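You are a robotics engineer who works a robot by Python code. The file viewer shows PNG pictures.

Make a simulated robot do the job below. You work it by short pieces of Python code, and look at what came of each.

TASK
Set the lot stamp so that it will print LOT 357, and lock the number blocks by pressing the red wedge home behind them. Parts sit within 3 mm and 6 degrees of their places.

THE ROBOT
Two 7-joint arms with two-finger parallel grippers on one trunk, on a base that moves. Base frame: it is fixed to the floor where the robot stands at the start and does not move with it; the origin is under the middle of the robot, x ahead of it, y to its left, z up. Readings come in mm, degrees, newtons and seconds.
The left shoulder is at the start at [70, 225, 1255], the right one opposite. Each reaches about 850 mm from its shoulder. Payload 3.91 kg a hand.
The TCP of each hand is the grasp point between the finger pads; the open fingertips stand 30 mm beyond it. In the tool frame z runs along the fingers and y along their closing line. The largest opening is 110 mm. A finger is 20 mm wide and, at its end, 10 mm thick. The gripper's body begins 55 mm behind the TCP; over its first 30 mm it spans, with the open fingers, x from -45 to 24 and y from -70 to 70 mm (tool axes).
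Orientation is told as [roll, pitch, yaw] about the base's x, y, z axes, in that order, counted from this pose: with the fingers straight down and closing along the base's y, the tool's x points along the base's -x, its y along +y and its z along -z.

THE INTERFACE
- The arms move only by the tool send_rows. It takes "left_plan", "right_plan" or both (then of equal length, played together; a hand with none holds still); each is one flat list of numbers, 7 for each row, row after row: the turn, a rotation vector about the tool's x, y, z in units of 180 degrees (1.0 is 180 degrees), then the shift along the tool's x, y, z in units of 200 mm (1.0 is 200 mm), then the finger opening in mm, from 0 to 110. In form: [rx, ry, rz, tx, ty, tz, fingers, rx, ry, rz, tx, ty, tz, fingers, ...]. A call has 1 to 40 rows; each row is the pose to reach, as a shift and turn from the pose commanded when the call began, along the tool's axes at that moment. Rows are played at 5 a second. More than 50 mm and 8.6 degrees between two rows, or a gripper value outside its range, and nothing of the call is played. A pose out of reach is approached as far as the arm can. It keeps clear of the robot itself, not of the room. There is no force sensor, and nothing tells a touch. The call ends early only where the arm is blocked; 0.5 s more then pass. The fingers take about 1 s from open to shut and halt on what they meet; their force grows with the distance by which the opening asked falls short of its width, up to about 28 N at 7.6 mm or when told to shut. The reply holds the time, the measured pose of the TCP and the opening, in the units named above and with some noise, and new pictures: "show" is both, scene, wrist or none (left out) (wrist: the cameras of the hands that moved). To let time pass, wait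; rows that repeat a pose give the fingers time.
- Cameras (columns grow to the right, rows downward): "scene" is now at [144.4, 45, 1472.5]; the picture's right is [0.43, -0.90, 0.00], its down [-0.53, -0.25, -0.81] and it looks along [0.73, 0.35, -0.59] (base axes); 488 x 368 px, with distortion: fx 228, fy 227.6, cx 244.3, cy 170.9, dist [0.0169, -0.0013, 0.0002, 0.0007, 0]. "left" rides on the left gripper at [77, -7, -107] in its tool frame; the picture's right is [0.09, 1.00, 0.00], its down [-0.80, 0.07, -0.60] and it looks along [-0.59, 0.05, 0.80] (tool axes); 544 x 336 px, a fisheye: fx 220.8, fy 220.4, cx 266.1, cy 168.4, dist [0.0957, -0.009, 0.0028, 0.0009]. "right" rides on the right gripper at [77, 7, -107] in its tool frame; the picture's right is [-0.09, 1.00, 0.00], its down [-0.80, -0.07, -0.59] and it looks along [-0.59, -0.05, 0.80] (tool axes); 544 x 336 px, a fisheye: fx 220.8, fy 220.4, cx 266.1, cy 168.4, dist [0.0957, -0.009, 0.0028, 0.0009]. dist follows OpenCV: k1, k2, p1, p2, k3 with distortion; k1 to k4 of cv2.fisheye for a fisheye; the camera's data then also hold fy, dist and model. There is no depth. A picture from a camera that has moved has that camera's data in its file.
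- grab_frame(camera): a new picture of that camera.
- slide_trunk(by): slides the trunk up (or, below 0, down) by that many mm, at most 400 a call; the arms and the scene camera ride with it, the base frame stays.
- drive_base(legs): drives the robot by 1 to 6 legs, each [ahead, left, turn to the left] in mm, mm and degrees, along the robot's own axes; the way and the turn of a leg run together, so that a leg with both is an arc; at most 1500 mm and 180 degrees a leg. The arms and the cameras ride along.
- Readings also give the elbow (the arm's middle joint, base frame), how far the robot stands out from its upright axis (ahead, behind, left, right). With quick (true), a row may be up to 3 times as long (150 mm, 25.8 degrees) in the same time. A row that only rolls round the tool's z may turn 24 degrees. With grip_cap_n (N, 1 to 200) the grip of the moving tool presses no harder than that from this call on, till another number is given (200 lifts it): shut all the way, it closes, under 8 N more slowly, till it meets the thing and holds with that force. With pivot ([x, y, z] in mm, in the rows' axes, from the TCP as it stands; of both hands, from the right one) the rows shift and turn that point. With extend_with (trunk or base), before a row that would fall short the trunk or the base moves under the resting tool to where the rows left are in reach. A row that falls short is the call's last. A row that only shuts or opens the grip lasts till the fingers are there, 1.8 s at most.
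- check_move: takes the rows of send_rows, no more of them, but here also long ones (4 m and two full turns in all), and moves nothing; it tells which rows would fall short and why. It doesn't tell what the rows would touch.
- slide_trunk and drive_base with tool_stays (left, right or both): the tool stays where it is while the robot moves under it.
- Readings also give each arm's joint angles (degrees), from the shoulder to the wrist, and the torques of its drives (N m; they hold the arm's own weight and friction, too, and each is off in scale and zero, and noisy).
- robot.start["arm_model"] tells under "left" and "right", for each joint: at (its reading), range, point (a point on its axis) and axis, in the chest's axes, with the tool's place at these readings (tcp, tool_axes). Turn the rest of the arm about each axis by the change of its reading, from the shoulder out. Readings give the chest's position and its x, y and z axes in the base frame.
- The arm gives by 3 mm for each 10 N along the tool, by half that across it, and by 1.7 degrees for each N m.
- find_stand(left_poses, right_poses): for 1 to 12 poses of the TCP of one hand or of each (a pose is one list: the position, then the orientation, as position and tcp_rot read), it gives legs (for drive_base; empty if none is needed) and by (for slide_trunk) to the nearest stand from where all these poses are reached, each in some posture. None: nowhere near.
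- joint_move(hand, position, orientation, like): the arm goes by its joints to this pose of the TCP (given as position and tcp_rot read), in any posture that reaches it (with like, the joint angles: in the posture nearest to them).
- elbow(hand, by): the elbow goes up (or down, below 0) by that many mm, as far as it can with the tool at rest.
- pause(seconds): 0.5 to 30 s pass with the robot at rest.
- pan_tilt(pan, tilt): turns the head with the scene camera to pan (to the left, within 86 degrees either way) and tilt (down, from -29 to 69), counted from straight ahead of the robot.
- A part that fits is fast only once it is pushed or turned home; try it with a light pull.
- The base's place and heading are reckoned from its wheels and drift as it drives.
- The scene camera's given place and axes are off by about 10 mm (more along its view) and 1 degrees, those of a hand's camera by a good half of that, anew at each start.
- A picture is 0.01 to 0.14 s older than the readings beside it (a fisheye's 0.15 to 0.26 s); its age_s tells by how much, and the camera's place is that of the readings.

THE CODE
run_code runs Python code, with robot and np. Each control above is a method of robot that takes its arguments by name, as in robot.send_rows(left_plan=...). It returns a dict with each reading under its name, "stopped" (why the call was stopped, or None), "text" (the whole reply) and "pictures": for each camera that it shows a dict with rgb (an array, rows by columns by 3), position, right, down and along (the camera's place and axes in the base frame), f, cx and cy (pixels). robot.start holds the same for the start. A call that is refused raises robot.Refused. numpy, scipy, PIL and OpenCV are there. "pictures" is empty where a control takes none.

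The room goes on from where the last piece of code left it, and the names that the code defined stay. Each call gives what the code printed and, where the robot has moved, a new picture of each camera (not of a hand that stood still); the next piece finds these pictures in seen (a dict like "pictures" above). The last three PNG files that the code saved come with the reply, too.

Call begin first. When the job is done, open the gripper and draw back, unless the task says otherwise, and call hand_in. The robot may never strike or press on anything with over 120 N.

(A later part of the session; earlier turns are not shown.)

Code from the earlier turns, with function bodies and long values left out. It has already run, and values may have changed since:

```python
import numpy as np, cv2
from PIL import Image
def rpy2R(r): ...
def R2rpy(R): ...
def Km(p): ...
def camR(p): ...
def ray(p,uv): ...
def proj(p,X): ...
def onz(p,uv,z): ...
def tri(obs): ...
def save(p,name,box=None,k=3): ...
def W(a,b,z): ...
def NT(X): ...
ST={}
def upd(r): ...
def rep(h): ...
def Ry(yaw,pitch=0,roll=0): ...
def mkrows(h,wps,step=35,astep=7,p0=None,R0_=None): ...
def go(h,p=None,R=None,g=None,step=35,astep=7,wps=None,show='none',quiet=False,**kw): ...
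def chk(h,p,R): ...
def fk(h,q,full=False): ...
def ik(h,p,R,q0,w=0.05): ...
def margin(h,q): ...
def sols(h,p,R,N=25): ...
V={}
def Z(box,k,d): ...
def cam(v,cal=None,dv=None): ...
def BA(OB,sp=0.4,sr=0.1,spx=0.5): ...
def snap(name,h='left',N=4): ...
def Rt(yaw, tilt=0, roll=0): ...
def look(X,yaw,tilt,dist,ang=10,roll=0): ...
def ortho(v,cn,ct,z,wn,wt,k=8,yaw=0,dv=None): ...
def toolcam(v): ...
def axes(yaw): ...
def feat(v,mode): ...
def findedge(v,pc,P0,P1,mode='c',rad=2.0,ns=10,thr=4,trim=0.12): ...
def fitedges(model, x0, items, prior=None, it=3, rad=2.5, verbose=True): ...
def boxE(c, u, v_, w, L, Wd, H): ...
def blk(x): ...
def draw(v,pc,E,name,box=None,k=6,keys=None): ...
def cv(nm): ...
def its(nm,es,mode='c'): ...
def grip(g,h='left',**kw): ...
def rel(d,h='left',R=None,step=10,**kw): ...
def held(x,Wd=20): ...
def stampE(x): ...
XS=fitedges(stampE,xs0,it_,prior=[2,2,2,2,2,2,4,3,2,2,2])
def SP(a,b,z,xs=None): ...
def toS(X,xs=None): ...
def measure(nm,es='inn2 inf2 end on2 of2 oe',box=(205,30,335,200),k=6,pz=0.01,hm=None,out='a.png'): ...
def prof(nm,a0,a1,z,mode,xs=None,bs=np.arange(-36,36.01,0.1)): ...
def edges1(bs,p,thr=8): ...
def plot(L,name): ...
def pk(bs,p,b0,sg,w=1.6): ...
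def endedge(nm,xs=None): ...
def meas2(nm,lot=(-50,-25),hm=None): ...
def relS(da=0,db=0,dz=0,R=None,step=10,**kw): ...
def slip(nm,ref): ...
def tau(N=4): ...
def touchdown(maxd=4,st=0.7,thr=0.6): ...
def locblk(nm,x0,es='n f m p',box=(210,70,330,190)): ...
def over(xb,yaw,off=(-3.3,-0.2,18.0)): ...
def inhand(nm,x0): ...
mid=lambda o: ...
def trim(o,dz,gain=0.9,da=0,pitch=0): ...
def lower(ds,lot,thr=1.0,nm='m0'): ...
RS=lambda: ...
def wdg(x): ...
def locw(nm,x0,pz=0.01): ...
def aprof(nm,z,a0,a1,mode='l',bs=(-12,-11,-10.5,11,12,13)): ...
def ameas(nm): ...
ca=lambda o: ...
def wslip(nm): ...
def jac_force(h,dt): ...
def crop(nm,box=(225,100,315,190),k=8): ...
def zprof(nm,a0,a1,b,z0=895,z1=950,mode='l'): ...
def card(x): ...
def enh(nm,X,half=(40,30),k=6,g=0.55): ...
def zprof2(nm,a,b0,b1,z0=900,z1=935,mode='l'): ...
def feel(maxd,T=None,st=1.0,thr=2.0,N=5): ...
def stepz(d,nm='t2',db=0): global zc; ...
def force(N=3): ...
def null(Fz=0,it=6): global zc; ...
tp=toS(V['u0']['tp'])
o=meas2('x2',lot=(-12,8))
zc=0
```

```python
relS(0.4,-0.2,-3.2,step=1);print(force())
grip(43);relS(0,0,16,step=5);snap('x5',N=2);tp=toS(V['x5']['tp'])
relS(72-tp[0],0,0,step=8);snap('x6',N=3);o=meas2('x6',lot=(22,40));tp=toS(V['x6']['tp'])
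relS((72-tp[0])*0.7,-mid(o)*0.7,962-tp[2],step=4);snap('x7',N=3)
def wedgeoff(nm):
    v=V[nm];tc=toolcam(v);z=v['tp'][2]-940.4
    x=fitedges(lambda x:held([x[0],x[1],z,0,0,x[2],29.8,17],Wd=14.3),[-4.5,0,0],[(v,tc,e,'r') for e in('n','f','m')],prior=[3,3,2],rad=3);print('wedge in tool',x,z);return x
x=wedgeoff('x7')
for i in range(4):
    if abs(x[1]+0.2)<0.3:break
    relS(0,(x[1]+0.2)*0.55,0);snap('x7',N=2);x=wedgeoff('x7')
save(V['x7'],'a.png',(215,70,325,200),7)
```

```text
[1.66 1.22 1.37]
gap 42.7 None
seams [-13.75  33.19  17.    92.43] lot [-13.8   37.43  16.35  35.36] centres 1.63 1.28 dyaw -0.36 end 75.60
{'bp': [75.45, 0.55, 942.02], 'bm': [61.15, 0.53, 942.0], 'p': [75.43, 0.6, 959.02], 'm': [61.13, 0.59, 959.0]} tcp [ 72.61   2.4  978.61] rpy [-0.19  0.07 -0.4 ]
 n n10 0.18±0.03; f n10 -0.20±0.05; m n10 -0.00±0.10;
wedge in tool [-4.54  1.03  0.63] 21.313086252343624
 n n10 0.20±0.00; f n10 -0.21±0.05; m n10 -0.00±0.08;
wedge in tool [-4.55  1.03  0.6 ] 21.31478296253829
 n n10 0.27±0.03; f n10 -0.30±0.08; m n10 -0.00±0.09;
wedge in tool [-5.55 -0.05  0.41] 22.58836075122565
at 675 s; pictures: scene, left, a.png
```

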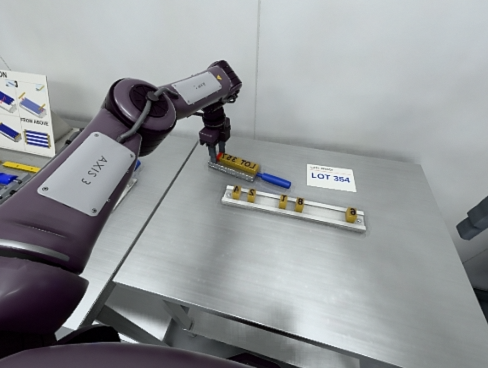

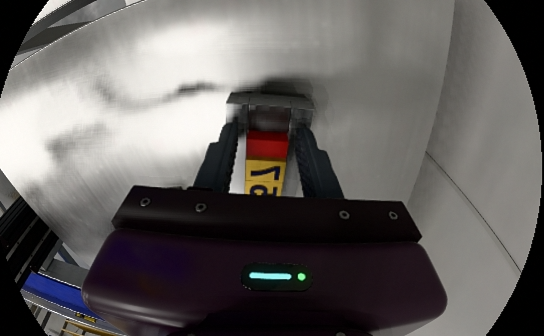

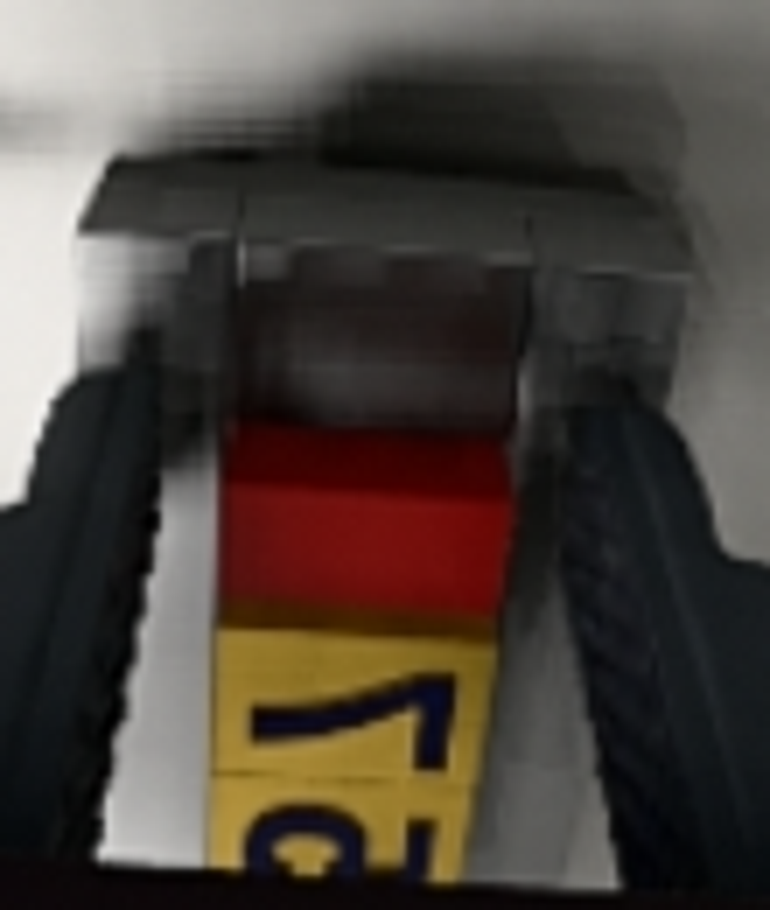

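```python
relS(0,0,-0.8);snap('x8',N=2);T3=tau(3)
grip(0,grip_cap_n=6);robot.pause(seconds=1.5);snap('x9',N=2);print(toS(V['x9']['tp']),force(),ST['left']['gap'])
zc=0
for i in range(7):
    F=force(2);relS(F[0]*0.12,F[1]*0.1,0.6);zc+=0.6;snap('y0',N=2);F=force(2);print(round(zc,1),toS(V['y0']['tp']),F)
    if F[2]<-3.5 or V['y0']['tp'][2]-V['x9']['tp'][2]>1.9:break
Image.fromarray(np.hstack([crop('x9'),crop('y0')])).save('a.png')
```

```text
gap 29.7 None
[ 72.     1.46 962.  ] [-0.14  0.23 -0.33] 29.7
0.6 [ 72.35   1.42 962.28] [-1.78  0.48 -0.34]
1.2 [ 71.8    1.72 961.71] [-0.31 -0.47 -0.14]
1.8 [ 71.8    1.75 962.05] [ 0.02 -0.67 -0.78]
2.4 [ 72.08   1.8  964.39] [-0.18 -0.5  -0.19]
at 697 s; pictures: scene, left, a.png
```

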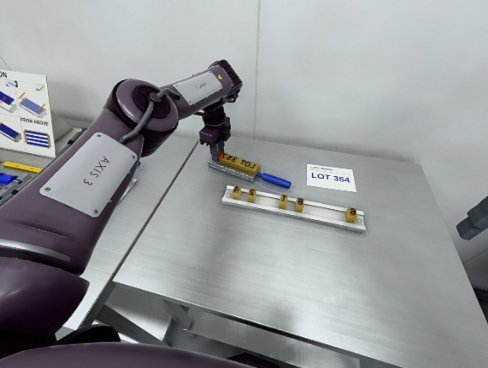

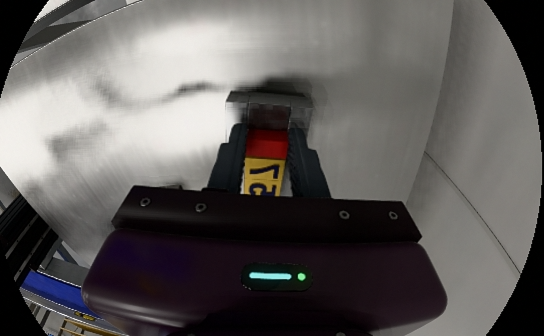

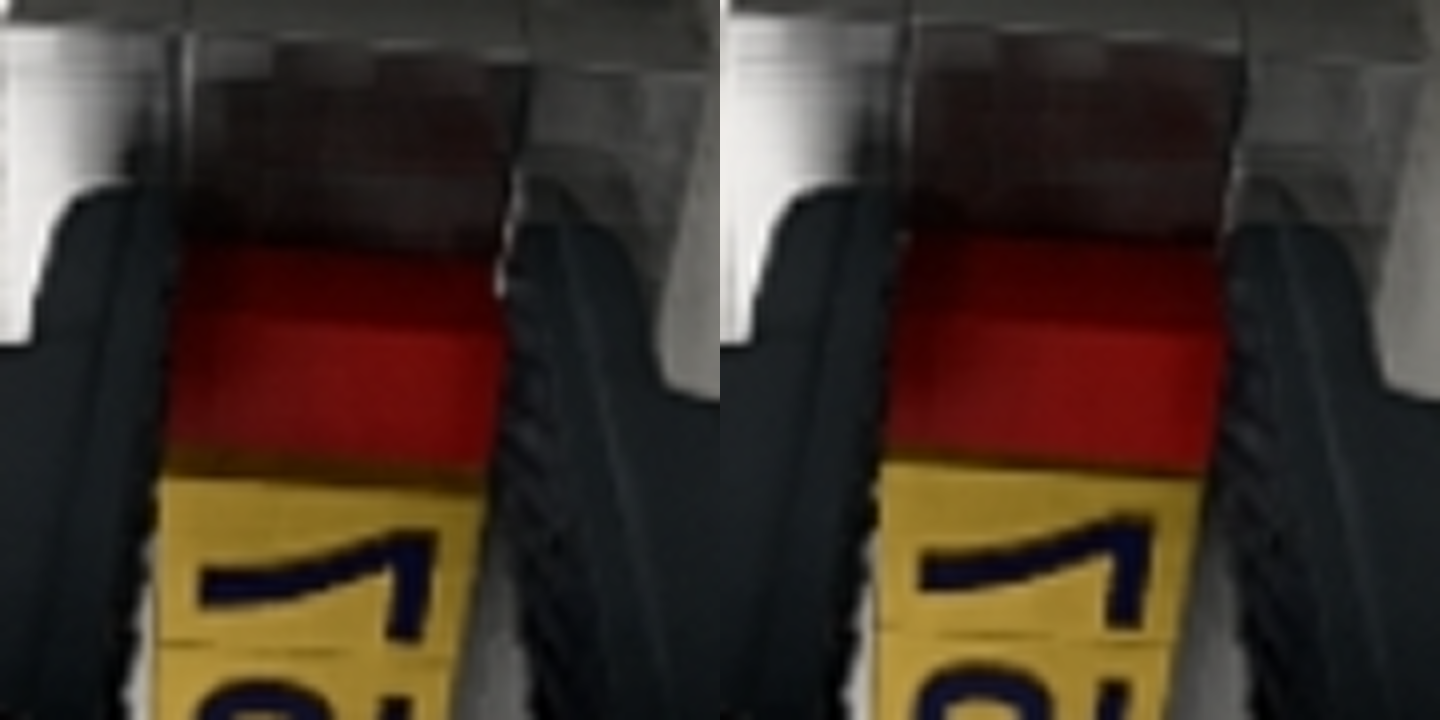

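```python
grip(0,grip_cap_n=22);relS(0,0,20,step=3);relS(-2,-8,16,step=6)
go('left',wps=[(W(830,190,1000),Rt(-80),None),(W(750,180,990),Rt(-40),None),(W(750,180,956),Rt(-40),None)],step=20);snap('z0',N=2)
T3=tau(2);z_tab=feel(12,T3,st=1.0,thr=1.5,N=2)
F=force(2);print(F)
rel([0,0,max(0,F[2]/1.8-0.3)],quiet=True);snap('z1',N=2);print(force())
save(V['z1'],'a.png',(215,90,325,190),8)
```

```text
gap 29.2 None
left ntz [751.85 181.32 956.4 ] rpy [ -0.2  -0.4 -16.7] gap 29.0 q [106.6, 52.5, -119.1, 98.2, -72.5, 7.8, 95.2] stop None
touch z 948.46 +- 0.86 F [-1.24  0.66  3.51] [  46.48 -176.17  948.47]
[-1.22  0.55  3.53]
[-0.15  0.03 -0.12]
at 725 s; pictures: scene, left, a.png
```

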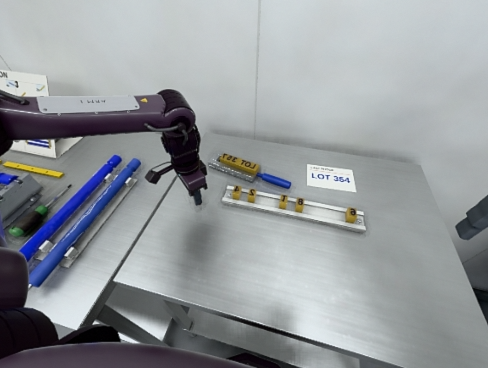

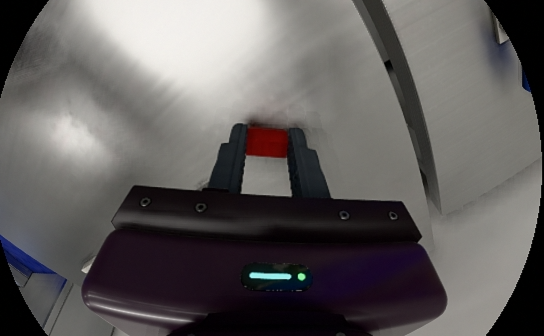

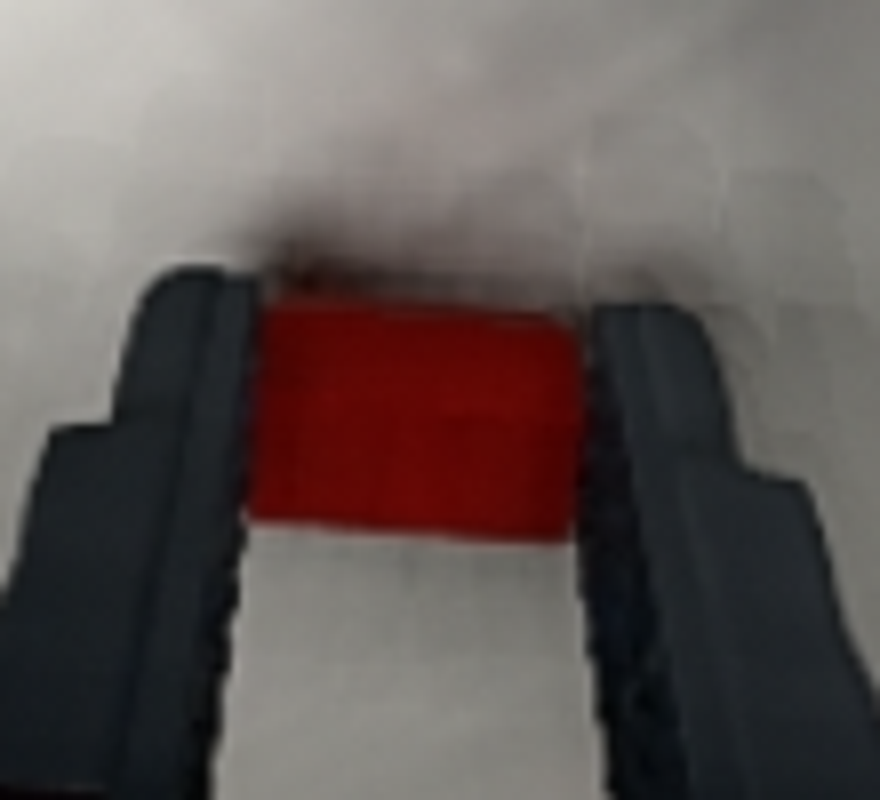

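```python
rel([0,0,-0.4],quiet=True)
c=NT(V['z1']['tp']+V['z1']['tR']@np.array([-4.8,-0.2,21]));print(c)
grip(44);rel([0,0,30],step=6);snap('z2',N=2);xw,e=locw('z2',[c[0],c[1],927.9,50,29.8,14.3]);a1=crop('z2',(225,95,315,165))
Rw=Rt(xw[3]-270);pw=W(*xw[:3])-Rw@np.array([-4.5,-0.2,20])
go('left',wps=[(pw+[0,0,38],Rt(xw[3]-180),None),(pw+[0,0,30],Rw,None)]);snap('z3',N=3)
xw,e=locw('z3',[xw[0],xw[1],927.9,xw[3]-180,29.8,14.3])
Image.fromarray(np.hstack([a1,crop('z3',(225,95,315,165))])).save('b.png')
```

```text
[753.98 177.59 927.84]
gap 44.0 None
left ntz [750.81 182.96 978.4 ] rpy [ -0.2  -0.4 -16.7] gap 44.0 q [109.6, 53.0, -118.7, 99.5, -75.0, 9.4, 95.6] stop None
 n n10 -0.00±0.09; f n10 0.00±0.04; m n10 0.00±0.09; p n10 -0.02±0.24;
wedge [755.03 178.08 927.9   49.25  29.71  14.24] in tool [-5.32 -0.03 51.06] tcp [750.94 181.87 978.93] [ -0.26  -0.28 -40.12]
left ntz [757.95 174.53 977.6 ] rpy [  0.   -0.3 162.5] gap 44.0 q [116.3, 47.5, -128.9, 98.7, -69.0, 14.3, -82.2] stop None
 n n10 -0.00±0.07; f n10 -0.00±0.06; m n10 0.02±0.14; p n10 -0.01±0.11;
wedge [ 753.55  177.4   927.9  -130.49   29.85   13.86] in tool [-5.21  0.12 50.09] tcp [757.75 173.92 977.96] [ -0.01  -0.28 139.23]
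at 736 s; pictures: scene, left, a.png, b.png
```

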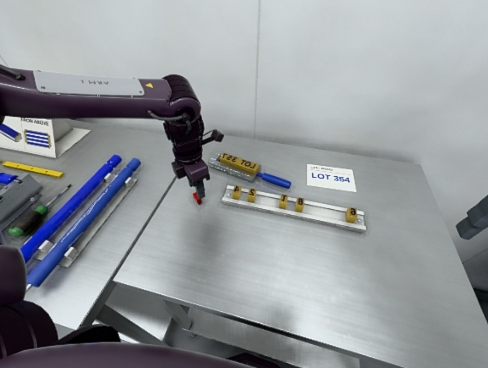

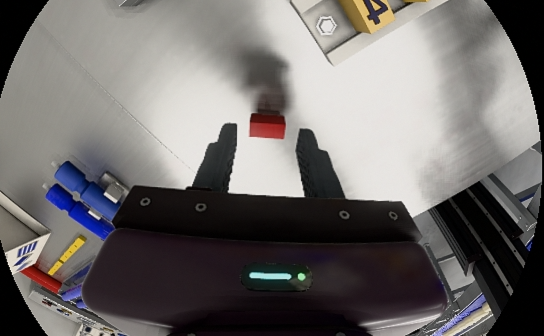

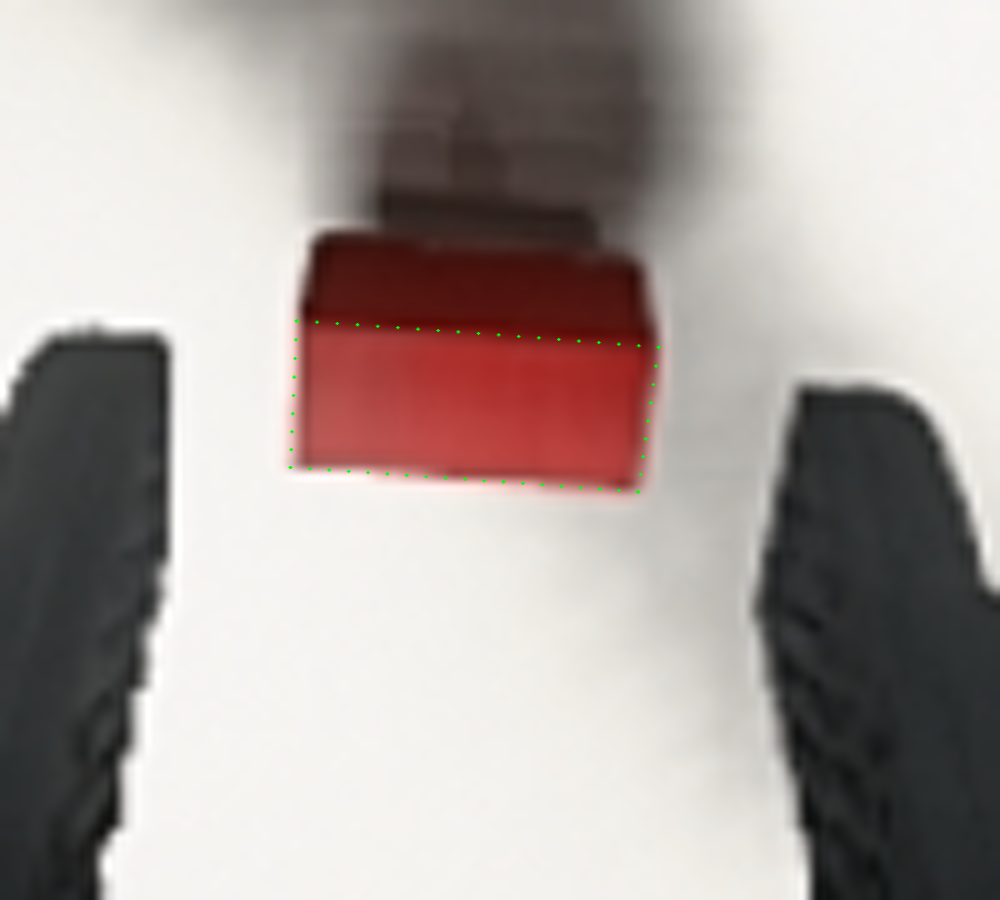

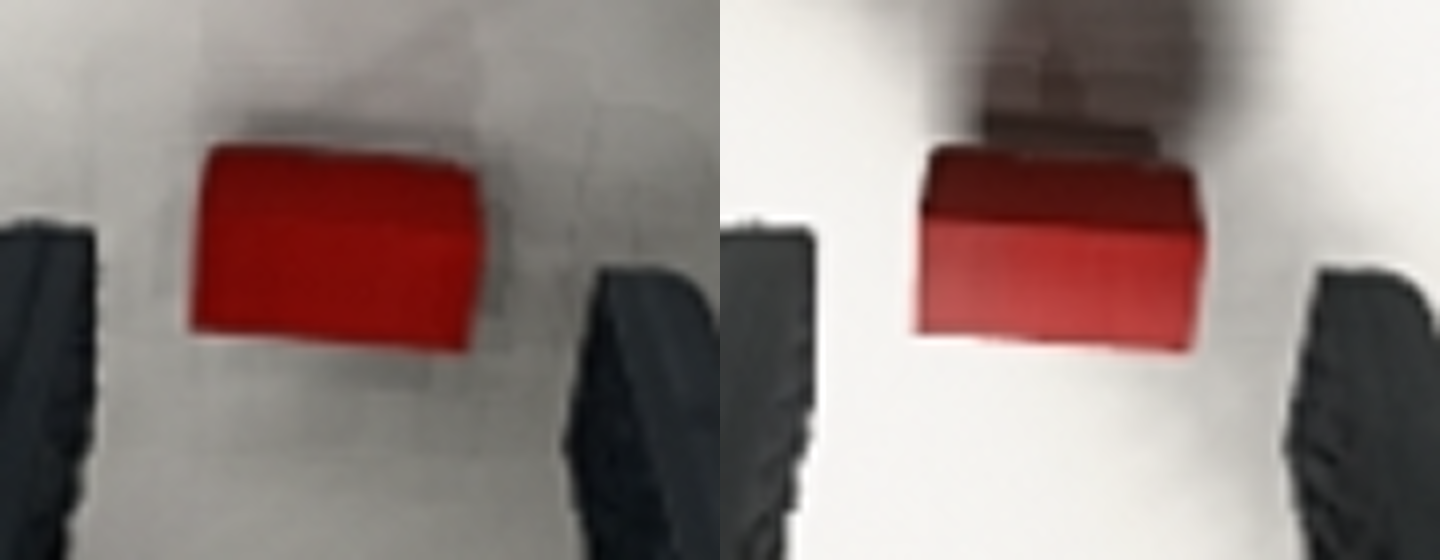

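```python
tg=np.array([-4.5,-0.2,20.0])
Rw=Rt(xw[3]-90);pw=W(*xw[:3])-Rw@tg
go('left',wps=[(pw+[0,0,18],Rw,None),(pw+[0,0,1],Rw,None)],step=6);snap('w3',N=3);xw,e=locw('w3',xw)
for i in range(5):
    d=e-tg
    if abs(d[1])<0.5 and abs(d[0])<0.8 and abs(d[2])<0.8:break
    rel(V['w3']['tR']@d*0.6,step=2,quiet=True);snap('w3',N=3);xw,e=locw('w3',xw)
grip(0,grip_cap_n=24);snap('w4',N=3);xw2,e=locw('w4',xw)
HM=held([e[0],-0.2,e[2],0,0,0,29.8,17],Wd=14.3);ew=e.copy()
rel([0,0,20],step=5);go('left',wps=[(W(780,180,1000),Rt(-160),None),(W(840,180,1002),RS(),None)])
go('left',wps=[(SP(70,-20,1003),RS(),None),(SP(67.3-e[0],1,994),RS(),None)],step=15);snap('p2');o=meas2('p2',lot=(5,30));ameas('p2')
save(V['p2'],'a.png',(215,60,325,200),7)
```

```text
left ntz [756.53 175.26 948.8 ] rpy [ -0.1   0.3 163.2] gap 44.0 q [110.4, 48.8, -126.0, 97.9, -67.7, 10.2, -82.4] stop None
 n n10 -0.01±0.10; f n10 0.01±0.08; m n10 -0.01±0.12; p n10 0.02±0.22;
wedge [ 753.74  177.75  927.9  -130.38   29.57   14.03] in tool [-4.1  -0.6  21.06] tcp [756.38 174.68 948.98] [ -0.09   0.27 139.68]
 n n10 0.00±0.05; f n10 -0.00±0.09; m n10 -0.00±0.13; p n9 -0.01±0.13;
wedge [ 754.09  177.58  927.9  -130.09   29.6    13.94] in tool [-4.75 -0.56 21.08] tcp [757.23 174.11 949.  ] [ -0.14   0.31 139.71]
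 n n10 0.01±0.15; f n10 0.01±0.09; m n10 -0.00±0.13; p n10 -0.00±0.17;
wedge [ 755.18  177.4   927.9  -130.68   29.45   13.89] in tool [-4.12 -0.74 18.13] tcp [757.74 174.2  946.05] [ -0.16   0.3  139.7 ]
 n n10 0.01±0.11; f n10 -0.00±0.12; m n10 -0.00±0.13; p n9 0.01±0.15;
wedge [ 754.9   177.49  927.9  -130.15   29.54   13.98] in tool [-4.87 -0.7  20.11] tcp [758.05 173.83 948.04] [ -0.16   0.29 139.69]
gap 28.9 None
 n n10 0.00±0.12; f n10 -0.01±0.10; m n10 -0.01±0.11; p n6 0.01±0.21;
wedge [ 755.52  177.43  927.9  -130.21   29.92   14.09] in tool [-4.24 -0.18 20.27] tcp [758.59 174.59 948.18] [ -0.02   0.16 139.72]
left ntz [758.38 175.77 968.1 ] rpy [  0.    0.2 163.1] gap 28.9 q [112.5, 49.1, -125.1, 98.3, -70.2, 11.7, -82.7] stop None
left ntz [ 840.6   178.43 1003.  ] rpy [  0.2   0.4 -78.4] gap 28.9 q [110.1, 36.9, -122.2, 74.8, -74.7, 20.0, 25.2] stop None
left ntz [927.85 172.82 994.1 ] rpy [ -0.   -0.3 -77.9] gap 28.9 q [99.3, 12.5, -132.6, 30.7, -75.4, 39.5, 9.4] stop None
seams [-13.55  29.84  17.15  15.05] lot [-13.45  33.96  16.75  31.92] centres 1.80 1.65 dyaw -0.12 end 73.80
{'bp': [76.81, -1.48, 956.74], 'bm': [62.51, -1.51, 956.81], 'p': [76.89, -1.46, 973.74], 'm': [62.59, -1.49, 973.81]} tcp [ 72.64   0.52 994.02] rpy [-0.05 -0.27 -0.24]
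outer end [(94.8, -21), (99.8, -7)]
seams [(-1.5, -2.3), (22.2, -5.4), (41.8, -17.3)]
at 758 s; pictures: scene, left, a.png
```

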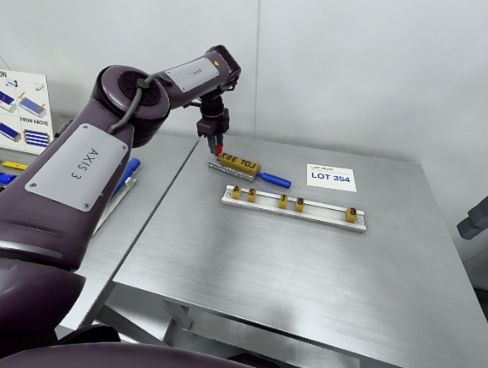

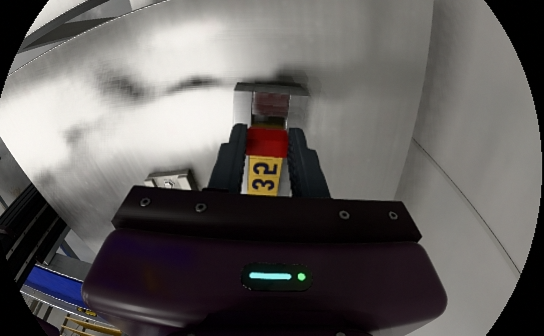

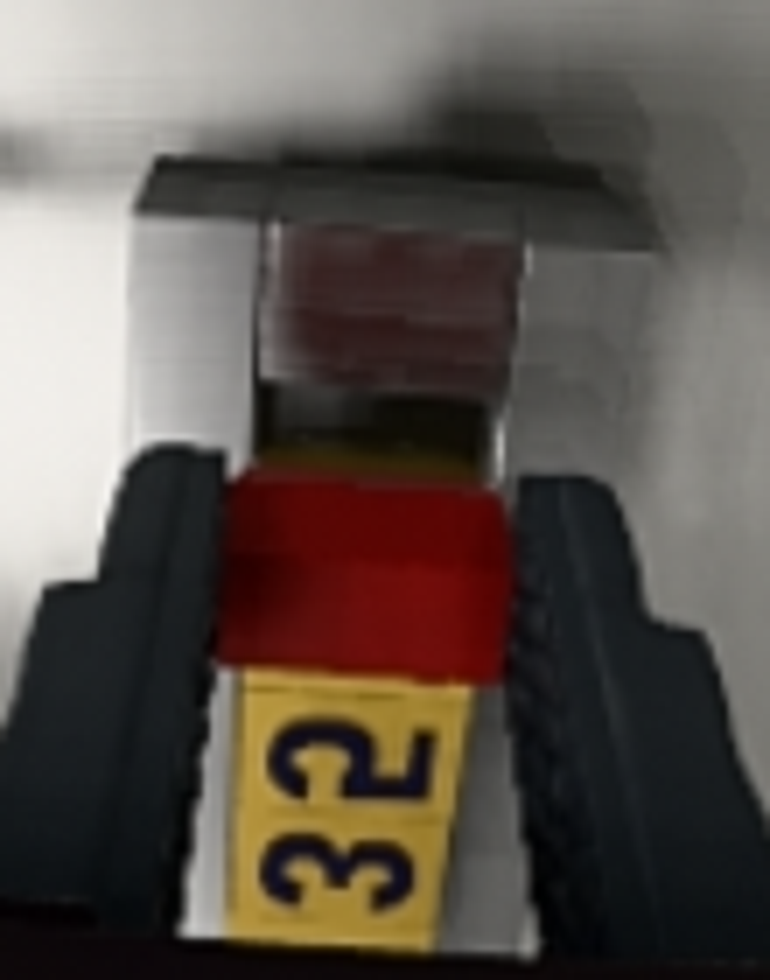

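```python
relS(-1.1,1.1,-7,step=2);snap('p3',N=3);o=meas2('p3',lot=(10,35));print(ca(o));T3=tau(3)
relS((68.2-ca(o))*0.6,-mid(o)*0.6,-4,step=1.5);snap('p3',N=3);o=meas2('p3',lot=(22,40));print(ca(o),force(2))
for i in range(12):
    z=ST['left']['p'][2];F=force(2)
    if F[2]>1.5:break
    relS(F[0]*0.12,F[1]*0.1,-(3.5 if z>967 else 1.5),step=1.5);snap('t1',N=1);print(toS(V['t1']['tp']),force(2))
assert ST['left']['p'][2]<962.5
grip(0,grip_cap_n=200);zc=0
for i in range(6):
    F=stepz(-3,db=0.05)
    if F[2]>24:break
V['t2p']=V['t2']
while F[2]>5: F=stepz(min(4,F[2]/1.55-2),db=-0.1)
null(0)
save(V['t3'],'a.png',(215,70,325,200),7)
```

```text
seams [-14.1   33.17  16.95  54.32] lot [-14.15  35.65  16.15  33.56] centres 1.43 1.00 dyaw -0.38 end 72.70
{'bp': [75.34, -1.36, 950.2], 'bm': [61.04, -1.31, 950.28], 'p': [75.42, -1.34, 967.2], 'm': [61.12, -1.28, 967.27]} tcp [ 70.08   0.22 987.48] rpy [-0.08 -0.29 -0.17]
68.18652302260125
seams [-15.35  33.92  15.7   54.31] lot [-15.15  39.17  14.85  36.47] centres 0.18 -0.15 dyaw -0.34 end 74.30
{'bp': [74.48, -0.4, 944.67], 'bm': [60.18, -0.35, 944.73], 'p': [74.55, -0.37, 961.67], 'm': [60.25, -0.32, 961.73]} tcp [ 70.78  -0.04 981.95] rpy [-0.1  -0.24 -0.15]
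67.32545971520467 [ 0.   -0.01 -0.23]
[ 70.41   2.16 978.12] [-0.38  0.13 -0.23]
[ 70.98   0.44 975.07] [-0.25  0.1  -0.2 ]
[ 70.37   1.46 971.13] [-0.37  0.49 -0.28]
[ 70.88   1.6  968.83] [-0.32  0.28 -0.17]
[ 70.65   1.23 964.56] [-0.21  0.29 -0.35]
[ 71.26   0.31 962.13] [-0.37  2.35 -0.21]
[ 71.01   1.66 961.54] [-0.46  0.34 -0.47]
[ 70.56   2.38 960.17] [-0.34  0.54 -0.35]
[ 70.98   1.97 960.24] [-0.56 -1.85  3.2 ]
gap 29.0 None
-3 [ 70.97   1.94 960.22] [-0.48 -1.43  7.63] 29.0 None
-6 [ 70.68   1.63 960.66] [-0.44 -1.34 12.1 ] 29.0 None
-9 [ 70.61   1.63 960.68] [ 0.11 -5.6  17.16] 29.0 None
-12 [ 70.59   1.56 960.65] [-0.5  -2.38 22.54] 29.0 None
-15 [ 70.85   0.98 960.58] [-0.75 -3.92 25.38] 29.0 None
-11 [ 70.85   1.1  960.58] [-0.77 -3.84 19.33] 29.0 None
-7 [ 71.23   1.3  960.26] [-0.48 -3.74 15.18] 29.0 None
-3 [ 71.22   1.42 960.27] [-0.71 -3.77  7.97] 29.0 None
0.1 [ 70.64   1.72 959.79] [-0.88 -3.97  3.32] 29.0 None
  F [-0.79 -3.73  3.48]
  F [ 0.84 -1.09  1.24]
  F [-1.98  0.16 -1.45]
  F [-1.1   4.96 -2.66]
  F [-1.6   2.13  0.83]
  F [-1.93  2.12  0.89]
[ 70.65   1.68 959.76] [1.1  0.33 1.2 ]
at 828 s; pictures: scene, left, a.png
```

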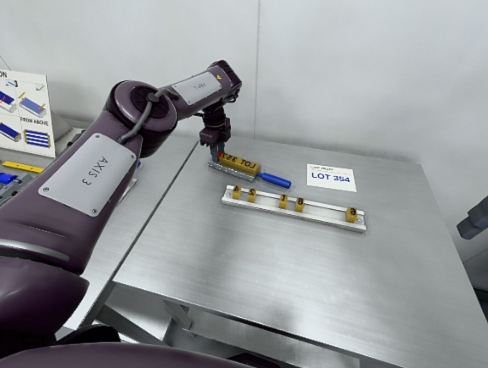

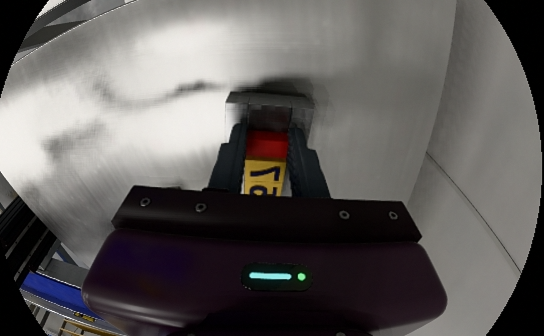

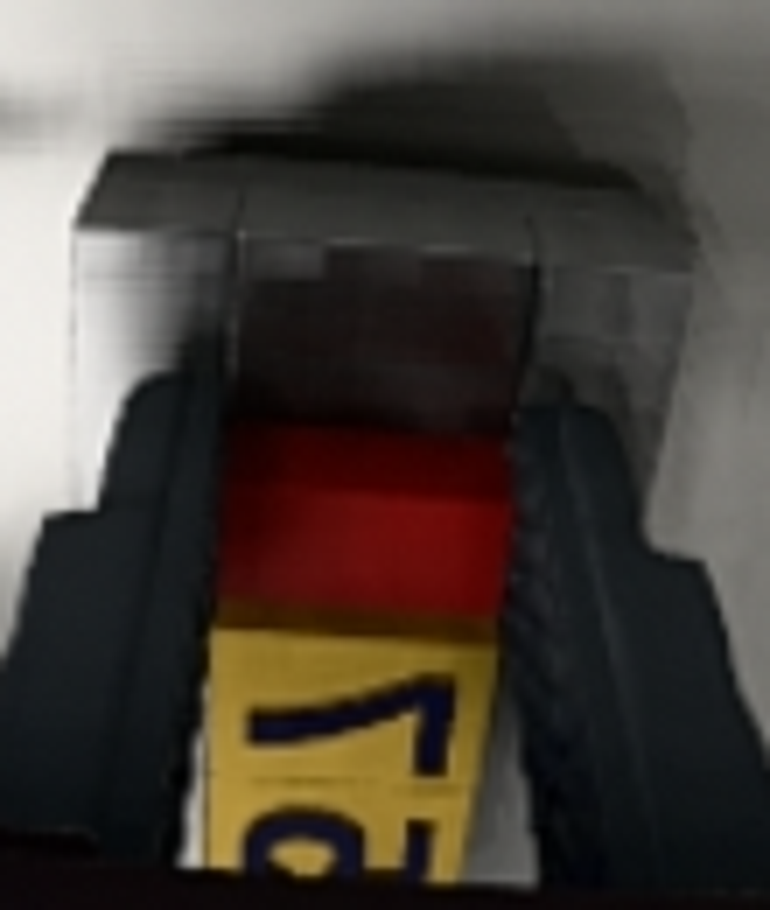

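```python
V['t3a']=V['t3']
for i in range(8):
    F=force(2);relS(F[0]*0.07,F[1]*0.05,0.6);snap('y0',N=1);F=force(2);print(i,toS(V['y0']['tp']),F)
    if F[2]<-4.0 or V['y0']['tp'][2]>962:break
Image.fromarray(np.hstack([crop('t3a'),crop('y0')])).save('a.png')
```

```text
0 [ 70.71   1.77 959.77] [-0.36 -3.01  0.25]
1 [ 70.68   1.78 959.76] [ 0.94 -0.63 -1.09]
2 [ 70.67   1.75 959.77] [ 0.61 -1.5  -3.43]
3 [ 70.65   1.78 959.77] [ 0.26 -0.97 -3.35]
4 [ 70.88   1.49 960.3 ] [ 0.09 -2.11 -5.61]
at 843 s; pictures: scene, a.png
```

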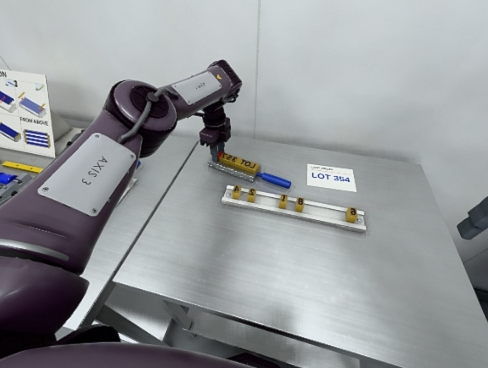

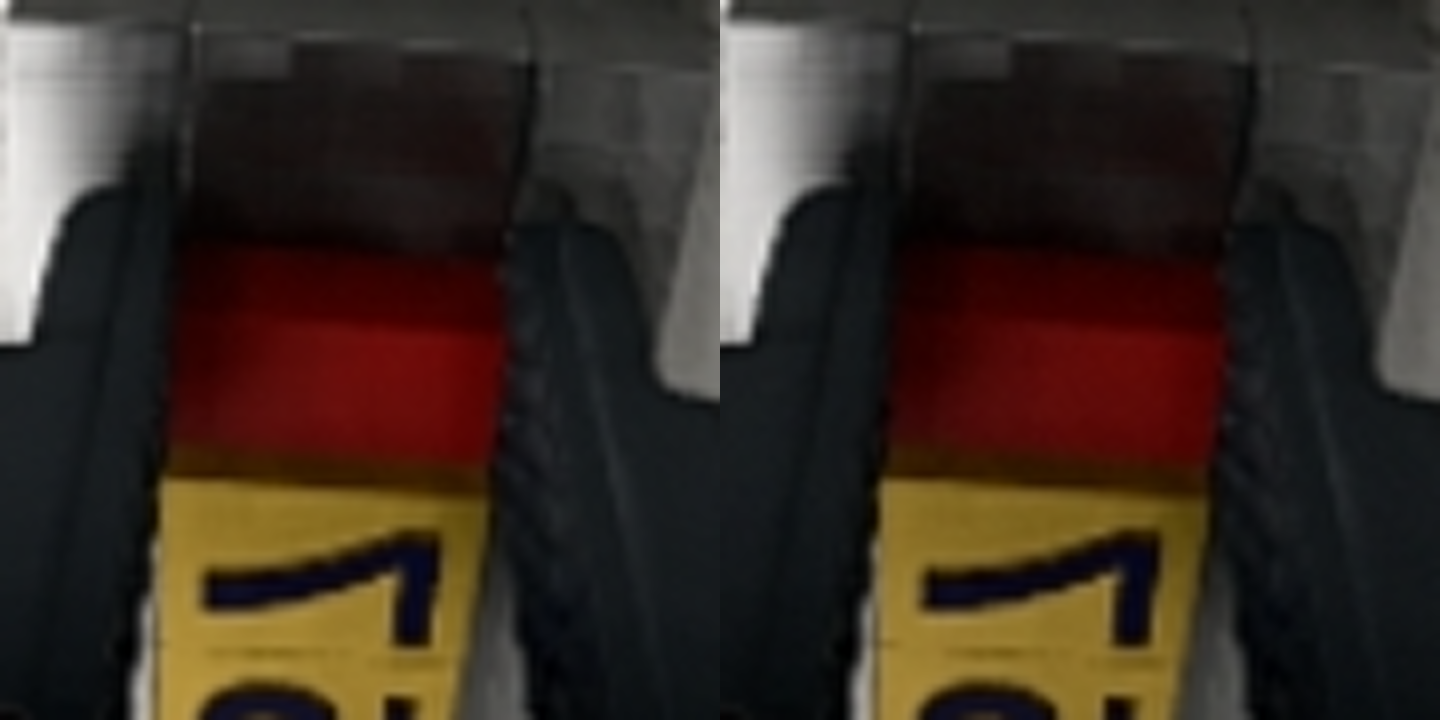

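```python
print('tau-T3',tau(2)-T3)
zc=0
for d in(-3,-3,-3,-3,-3):
    F=stepz(d,db=0.0)
    if F[2]>17:break
while F[2]>4: F=stepz(min(4,F[2]/1.55-1),db=-0.1)
grip(42);robot.pause(seconds=3);snap('x7',N=2);x=wedgeoff('x7')
relS(0,0,1.2);snap('x7',N=2);x=wedgeoff('x7')
for i in range(4):
    if abs(x[1]+0.2)<0.35:break
    relS(0,(x[1]+0.2)*0.55,0);snap('x7',N=2);x=wedgeoff('x7')
T3=tau(3)
grip(0,grip_cap_n=10);robot.pause(seconds=1.5);snap('x9',N=2);print(toS(V['x9']['tp']),force(),ST['left']['gap'])
for i in range(9):
    F=force(2);relS(F[0]*0.07,F[1]*0.05,0.6);snap('y0',N=1);F=force(2);print(i,toS(V['y0']['tp']),F)
    if F[2]<-3.8 or V['y0']['tp'][2]-V['x9']['tp'][2]>1.9:break
Image.fromarray(np.hstack([crop('x9'),crop('y0')])).save('a.png')
```

```text
tau-T3 [ 4.08 -0.01  0.6  -1.24  0.53 -0.12  0.01]
-3 [ 70.13   1.35 960.33] [-0.24  1.16  1.42] 29.0 None
-6 [ 69.56   0.92 959.84] [-0.32 -0.53  6.3 ] 29.0 None
-9 [ 69.52   1.36 959.96] [0.37 0.49 9.06] 29.0 None
-12 [ 69.52   1.37 959.86] [ 0.32 -1.61 13.73] 29.0 None
-15 [ 69.72   1.42 959.1 ] [-1.59 -1.07 17.88] 29.0 None
-11 [ 69.91   1.2  959.45] [-0.19 -1.27 12.43] 29.0 None
-7 [ 69.89   1.19 959.55] [0.53 1.12 5.84] 29.0 None
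-4.2 [ 69.39   0.58 960.17] [-1.54  3.45  0.95] 29.0 None
gap 41.9 None
 n n10 -0.00±0.03; f n10 0.00±0.08; m n10 0.02±0.18;
wedge in tool [-3.76 -1.   -0.23] 18.770713858283784
 n n10 -0.09±0.04; f n10 0.09±0.06; m n10 0.01±0.18;
wedge in tool [-3.9  -1.34  0.05] 20.41223241384148
 n n10 -0.08±0.11; f n10 0.07±0.09; m n10 0.01±0.19;
wedge in tool [-2.86 -0.41  0.29] 19.70299995539574
gap 29.4 None
[ 70.76   1.79 960.92] [2.23 1.41 1.03] 29.4
0 [ 70.76   1.75 960.92] [2.23 1.25 1.35]
1 [ 70.75   1.75 960.93] [ 1.45  1.57 -0.76]
2 [ 70.86   1.84 961.4 ] [-0.37 -2.31 -2.56]
3 [ 70.77   1.79 961.43] [ 0.73  0.36 -3.12]
4 [ 70.8    1.83 961.38] [ 0.75 -0.09 -5.38]
at 892 s; pictures: scene, a.png
```

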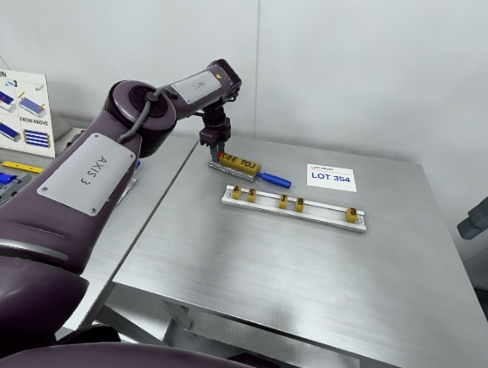

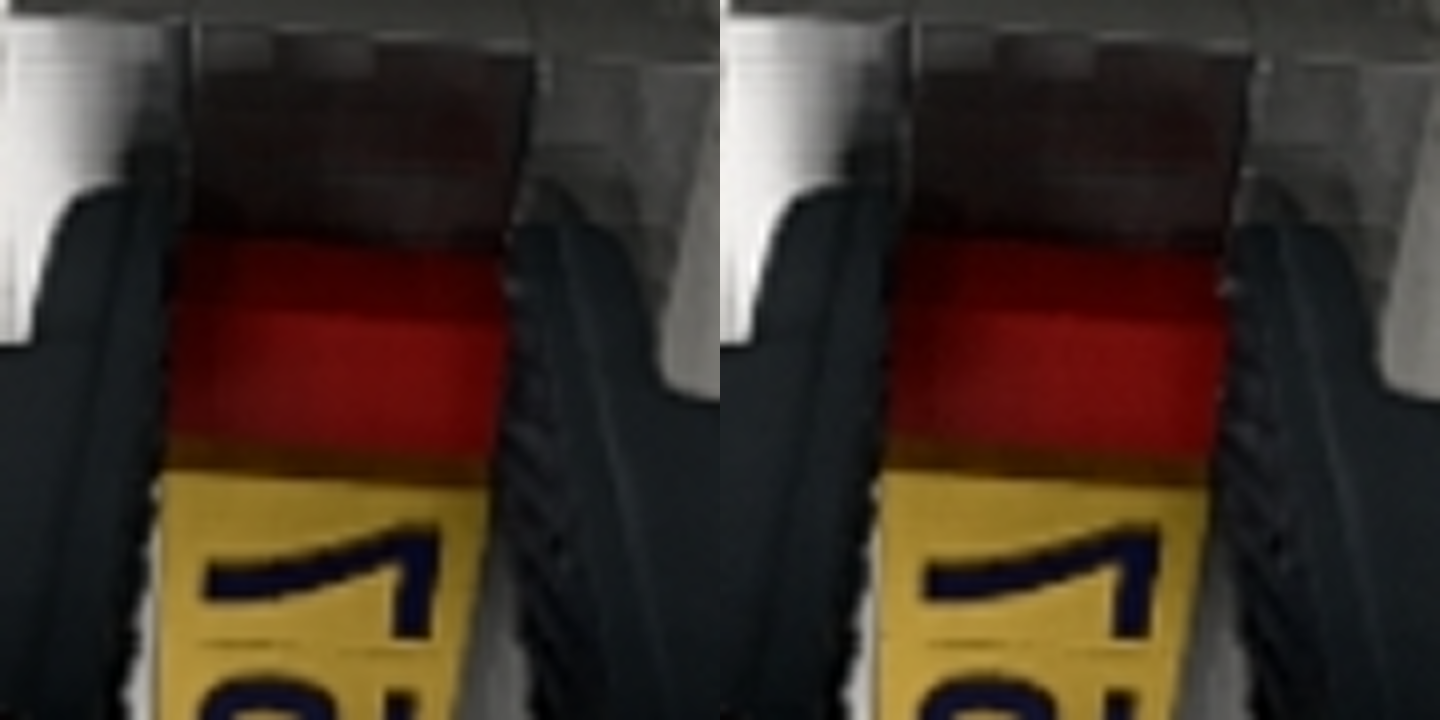

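```python
relS(0,0,-3.2,step=1);print(force(2));relS(0,0,-2,step=1);print(force(2));relS(0,0,2,step=1);print(force(2))
grip(46);relS(0,0,25,step=6);go('left',SP(30,-30,1015),RS(),g=105,step=15)
go('left',W(870,100,1020),Rt(-50));go('left',W(880,110,1020),Rt(-11));snap('e0',N=3)
p,R=look(SP(10,0,935),-11,40,215,18);print(NT(p));go('left',p,R);snap('e1',N=3)
a=ortho(V['e0'],*NT(SP(10,0,0))[:2],944,80,200,7,yaw=XS[3])
Image.fromarray(a[:,::-1]).save('a.png')
save(V['e1'],'b.png',(140,40,400,170),5.5)
```

```text
[ 0.   -1.41  3.13]
[0.93 0.31 5.41]
[0.55 0.47 2.29]
gap 46.5 None
left ntz [ 888.95  135.82 1014.8 ] rpy [ -0.    0.2 -77.9] gap 105.5 q [106.1, 22.8, -121.4, 56.0, -77.2, 25.8, 21.5] stop None
left ntz [ 870.97   99.8  1021.4 ] rpy [  0.1   0.1 -26.3] gap 105.5 q [108.6, 22.9, -120.8, 64.2, -76.4, 25.3, 80.8] stop None
left ntz [ 881.35  111.44 1018.5 ] rpy [-0.3  0.4 12.2] gap 105.5 q [107.2, 22.1, -121.3, 59.8, -76.5, 26.3, 116.0] stop None
[ 863.78  128.21 1017.57]
left ntz [ 863.23  128.76 1018.3 ] rpy [ -0.2 -40.   12.5] gap 105.5 q [108.1, 57.9, -118.1, 107.0, -42.4, -18.5, 123.5] stop None
at 910 s; pictures: scene, left, a.png, b.png
```

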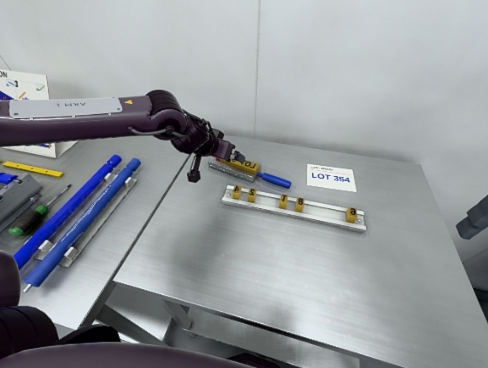

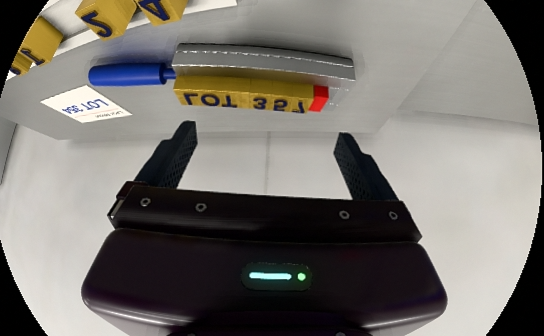

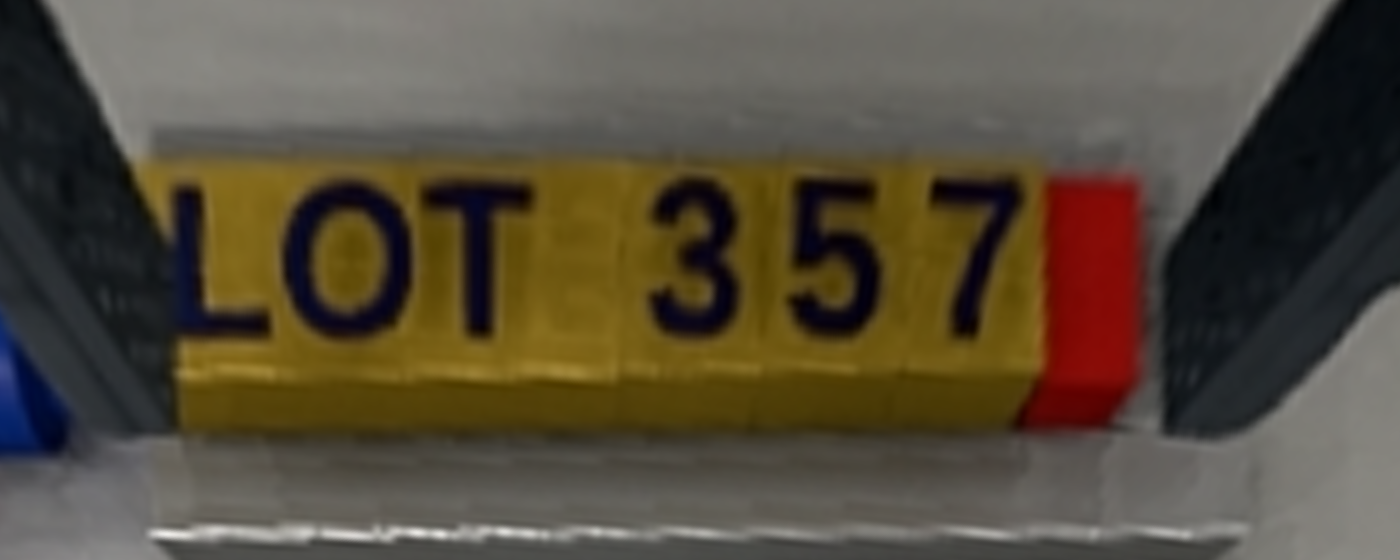

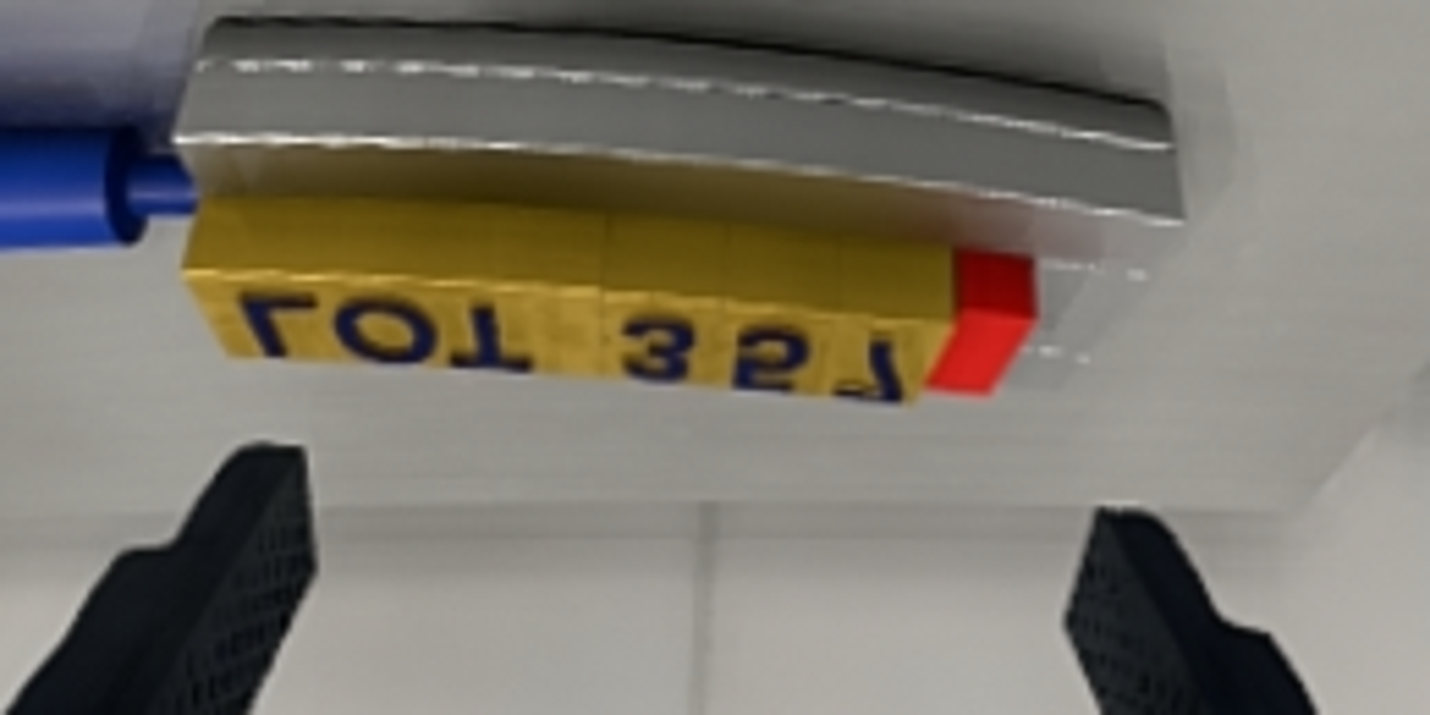

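```python
go('left',wps=[(W(820,150,1080),Rt(-11,10),110),(W(740,200,1130),Rt(-11),110)],step=25)
upd(robot.pause(seconds=2))
p=robot.grab_frame(camera='scene')['pictures']['scene'];save(p,'a.png',(170,135,390,250),6)
```

```text
left ntz [ 740.51  197.67 1128.3 ] rpy [-0.1 -0.3 12.6] gap 109.9 q [141.8, 48.2, -135.0, 101.3, -81.1, 30.4, 122.3] stop None
at 914 s; pictures: scene, left, a.png
```

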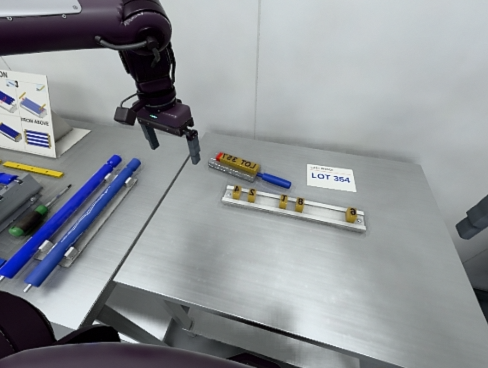

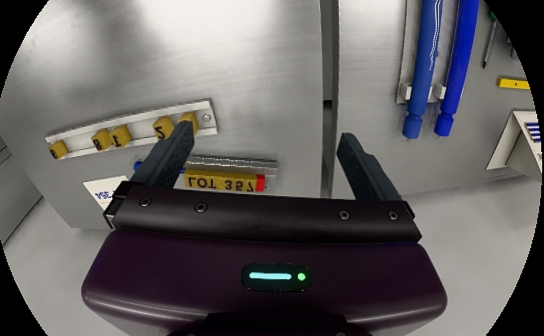

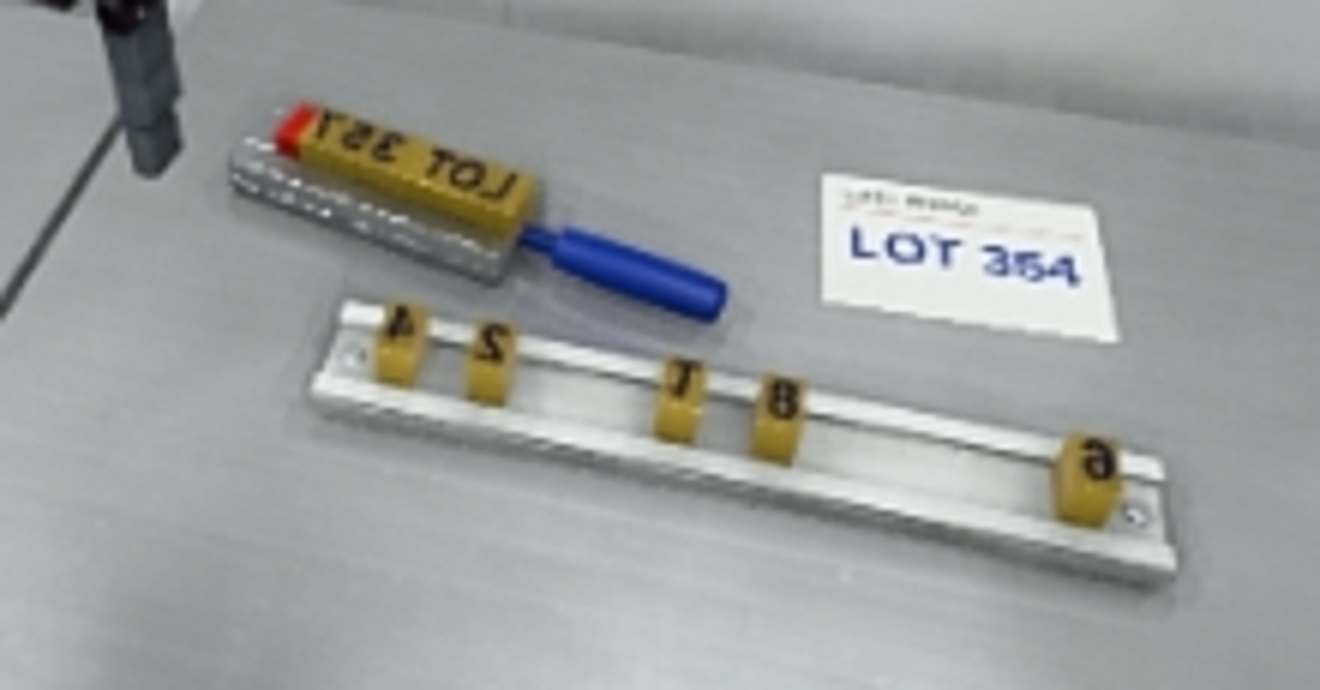

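Request:
hand_in()

```text
Handed in.
```

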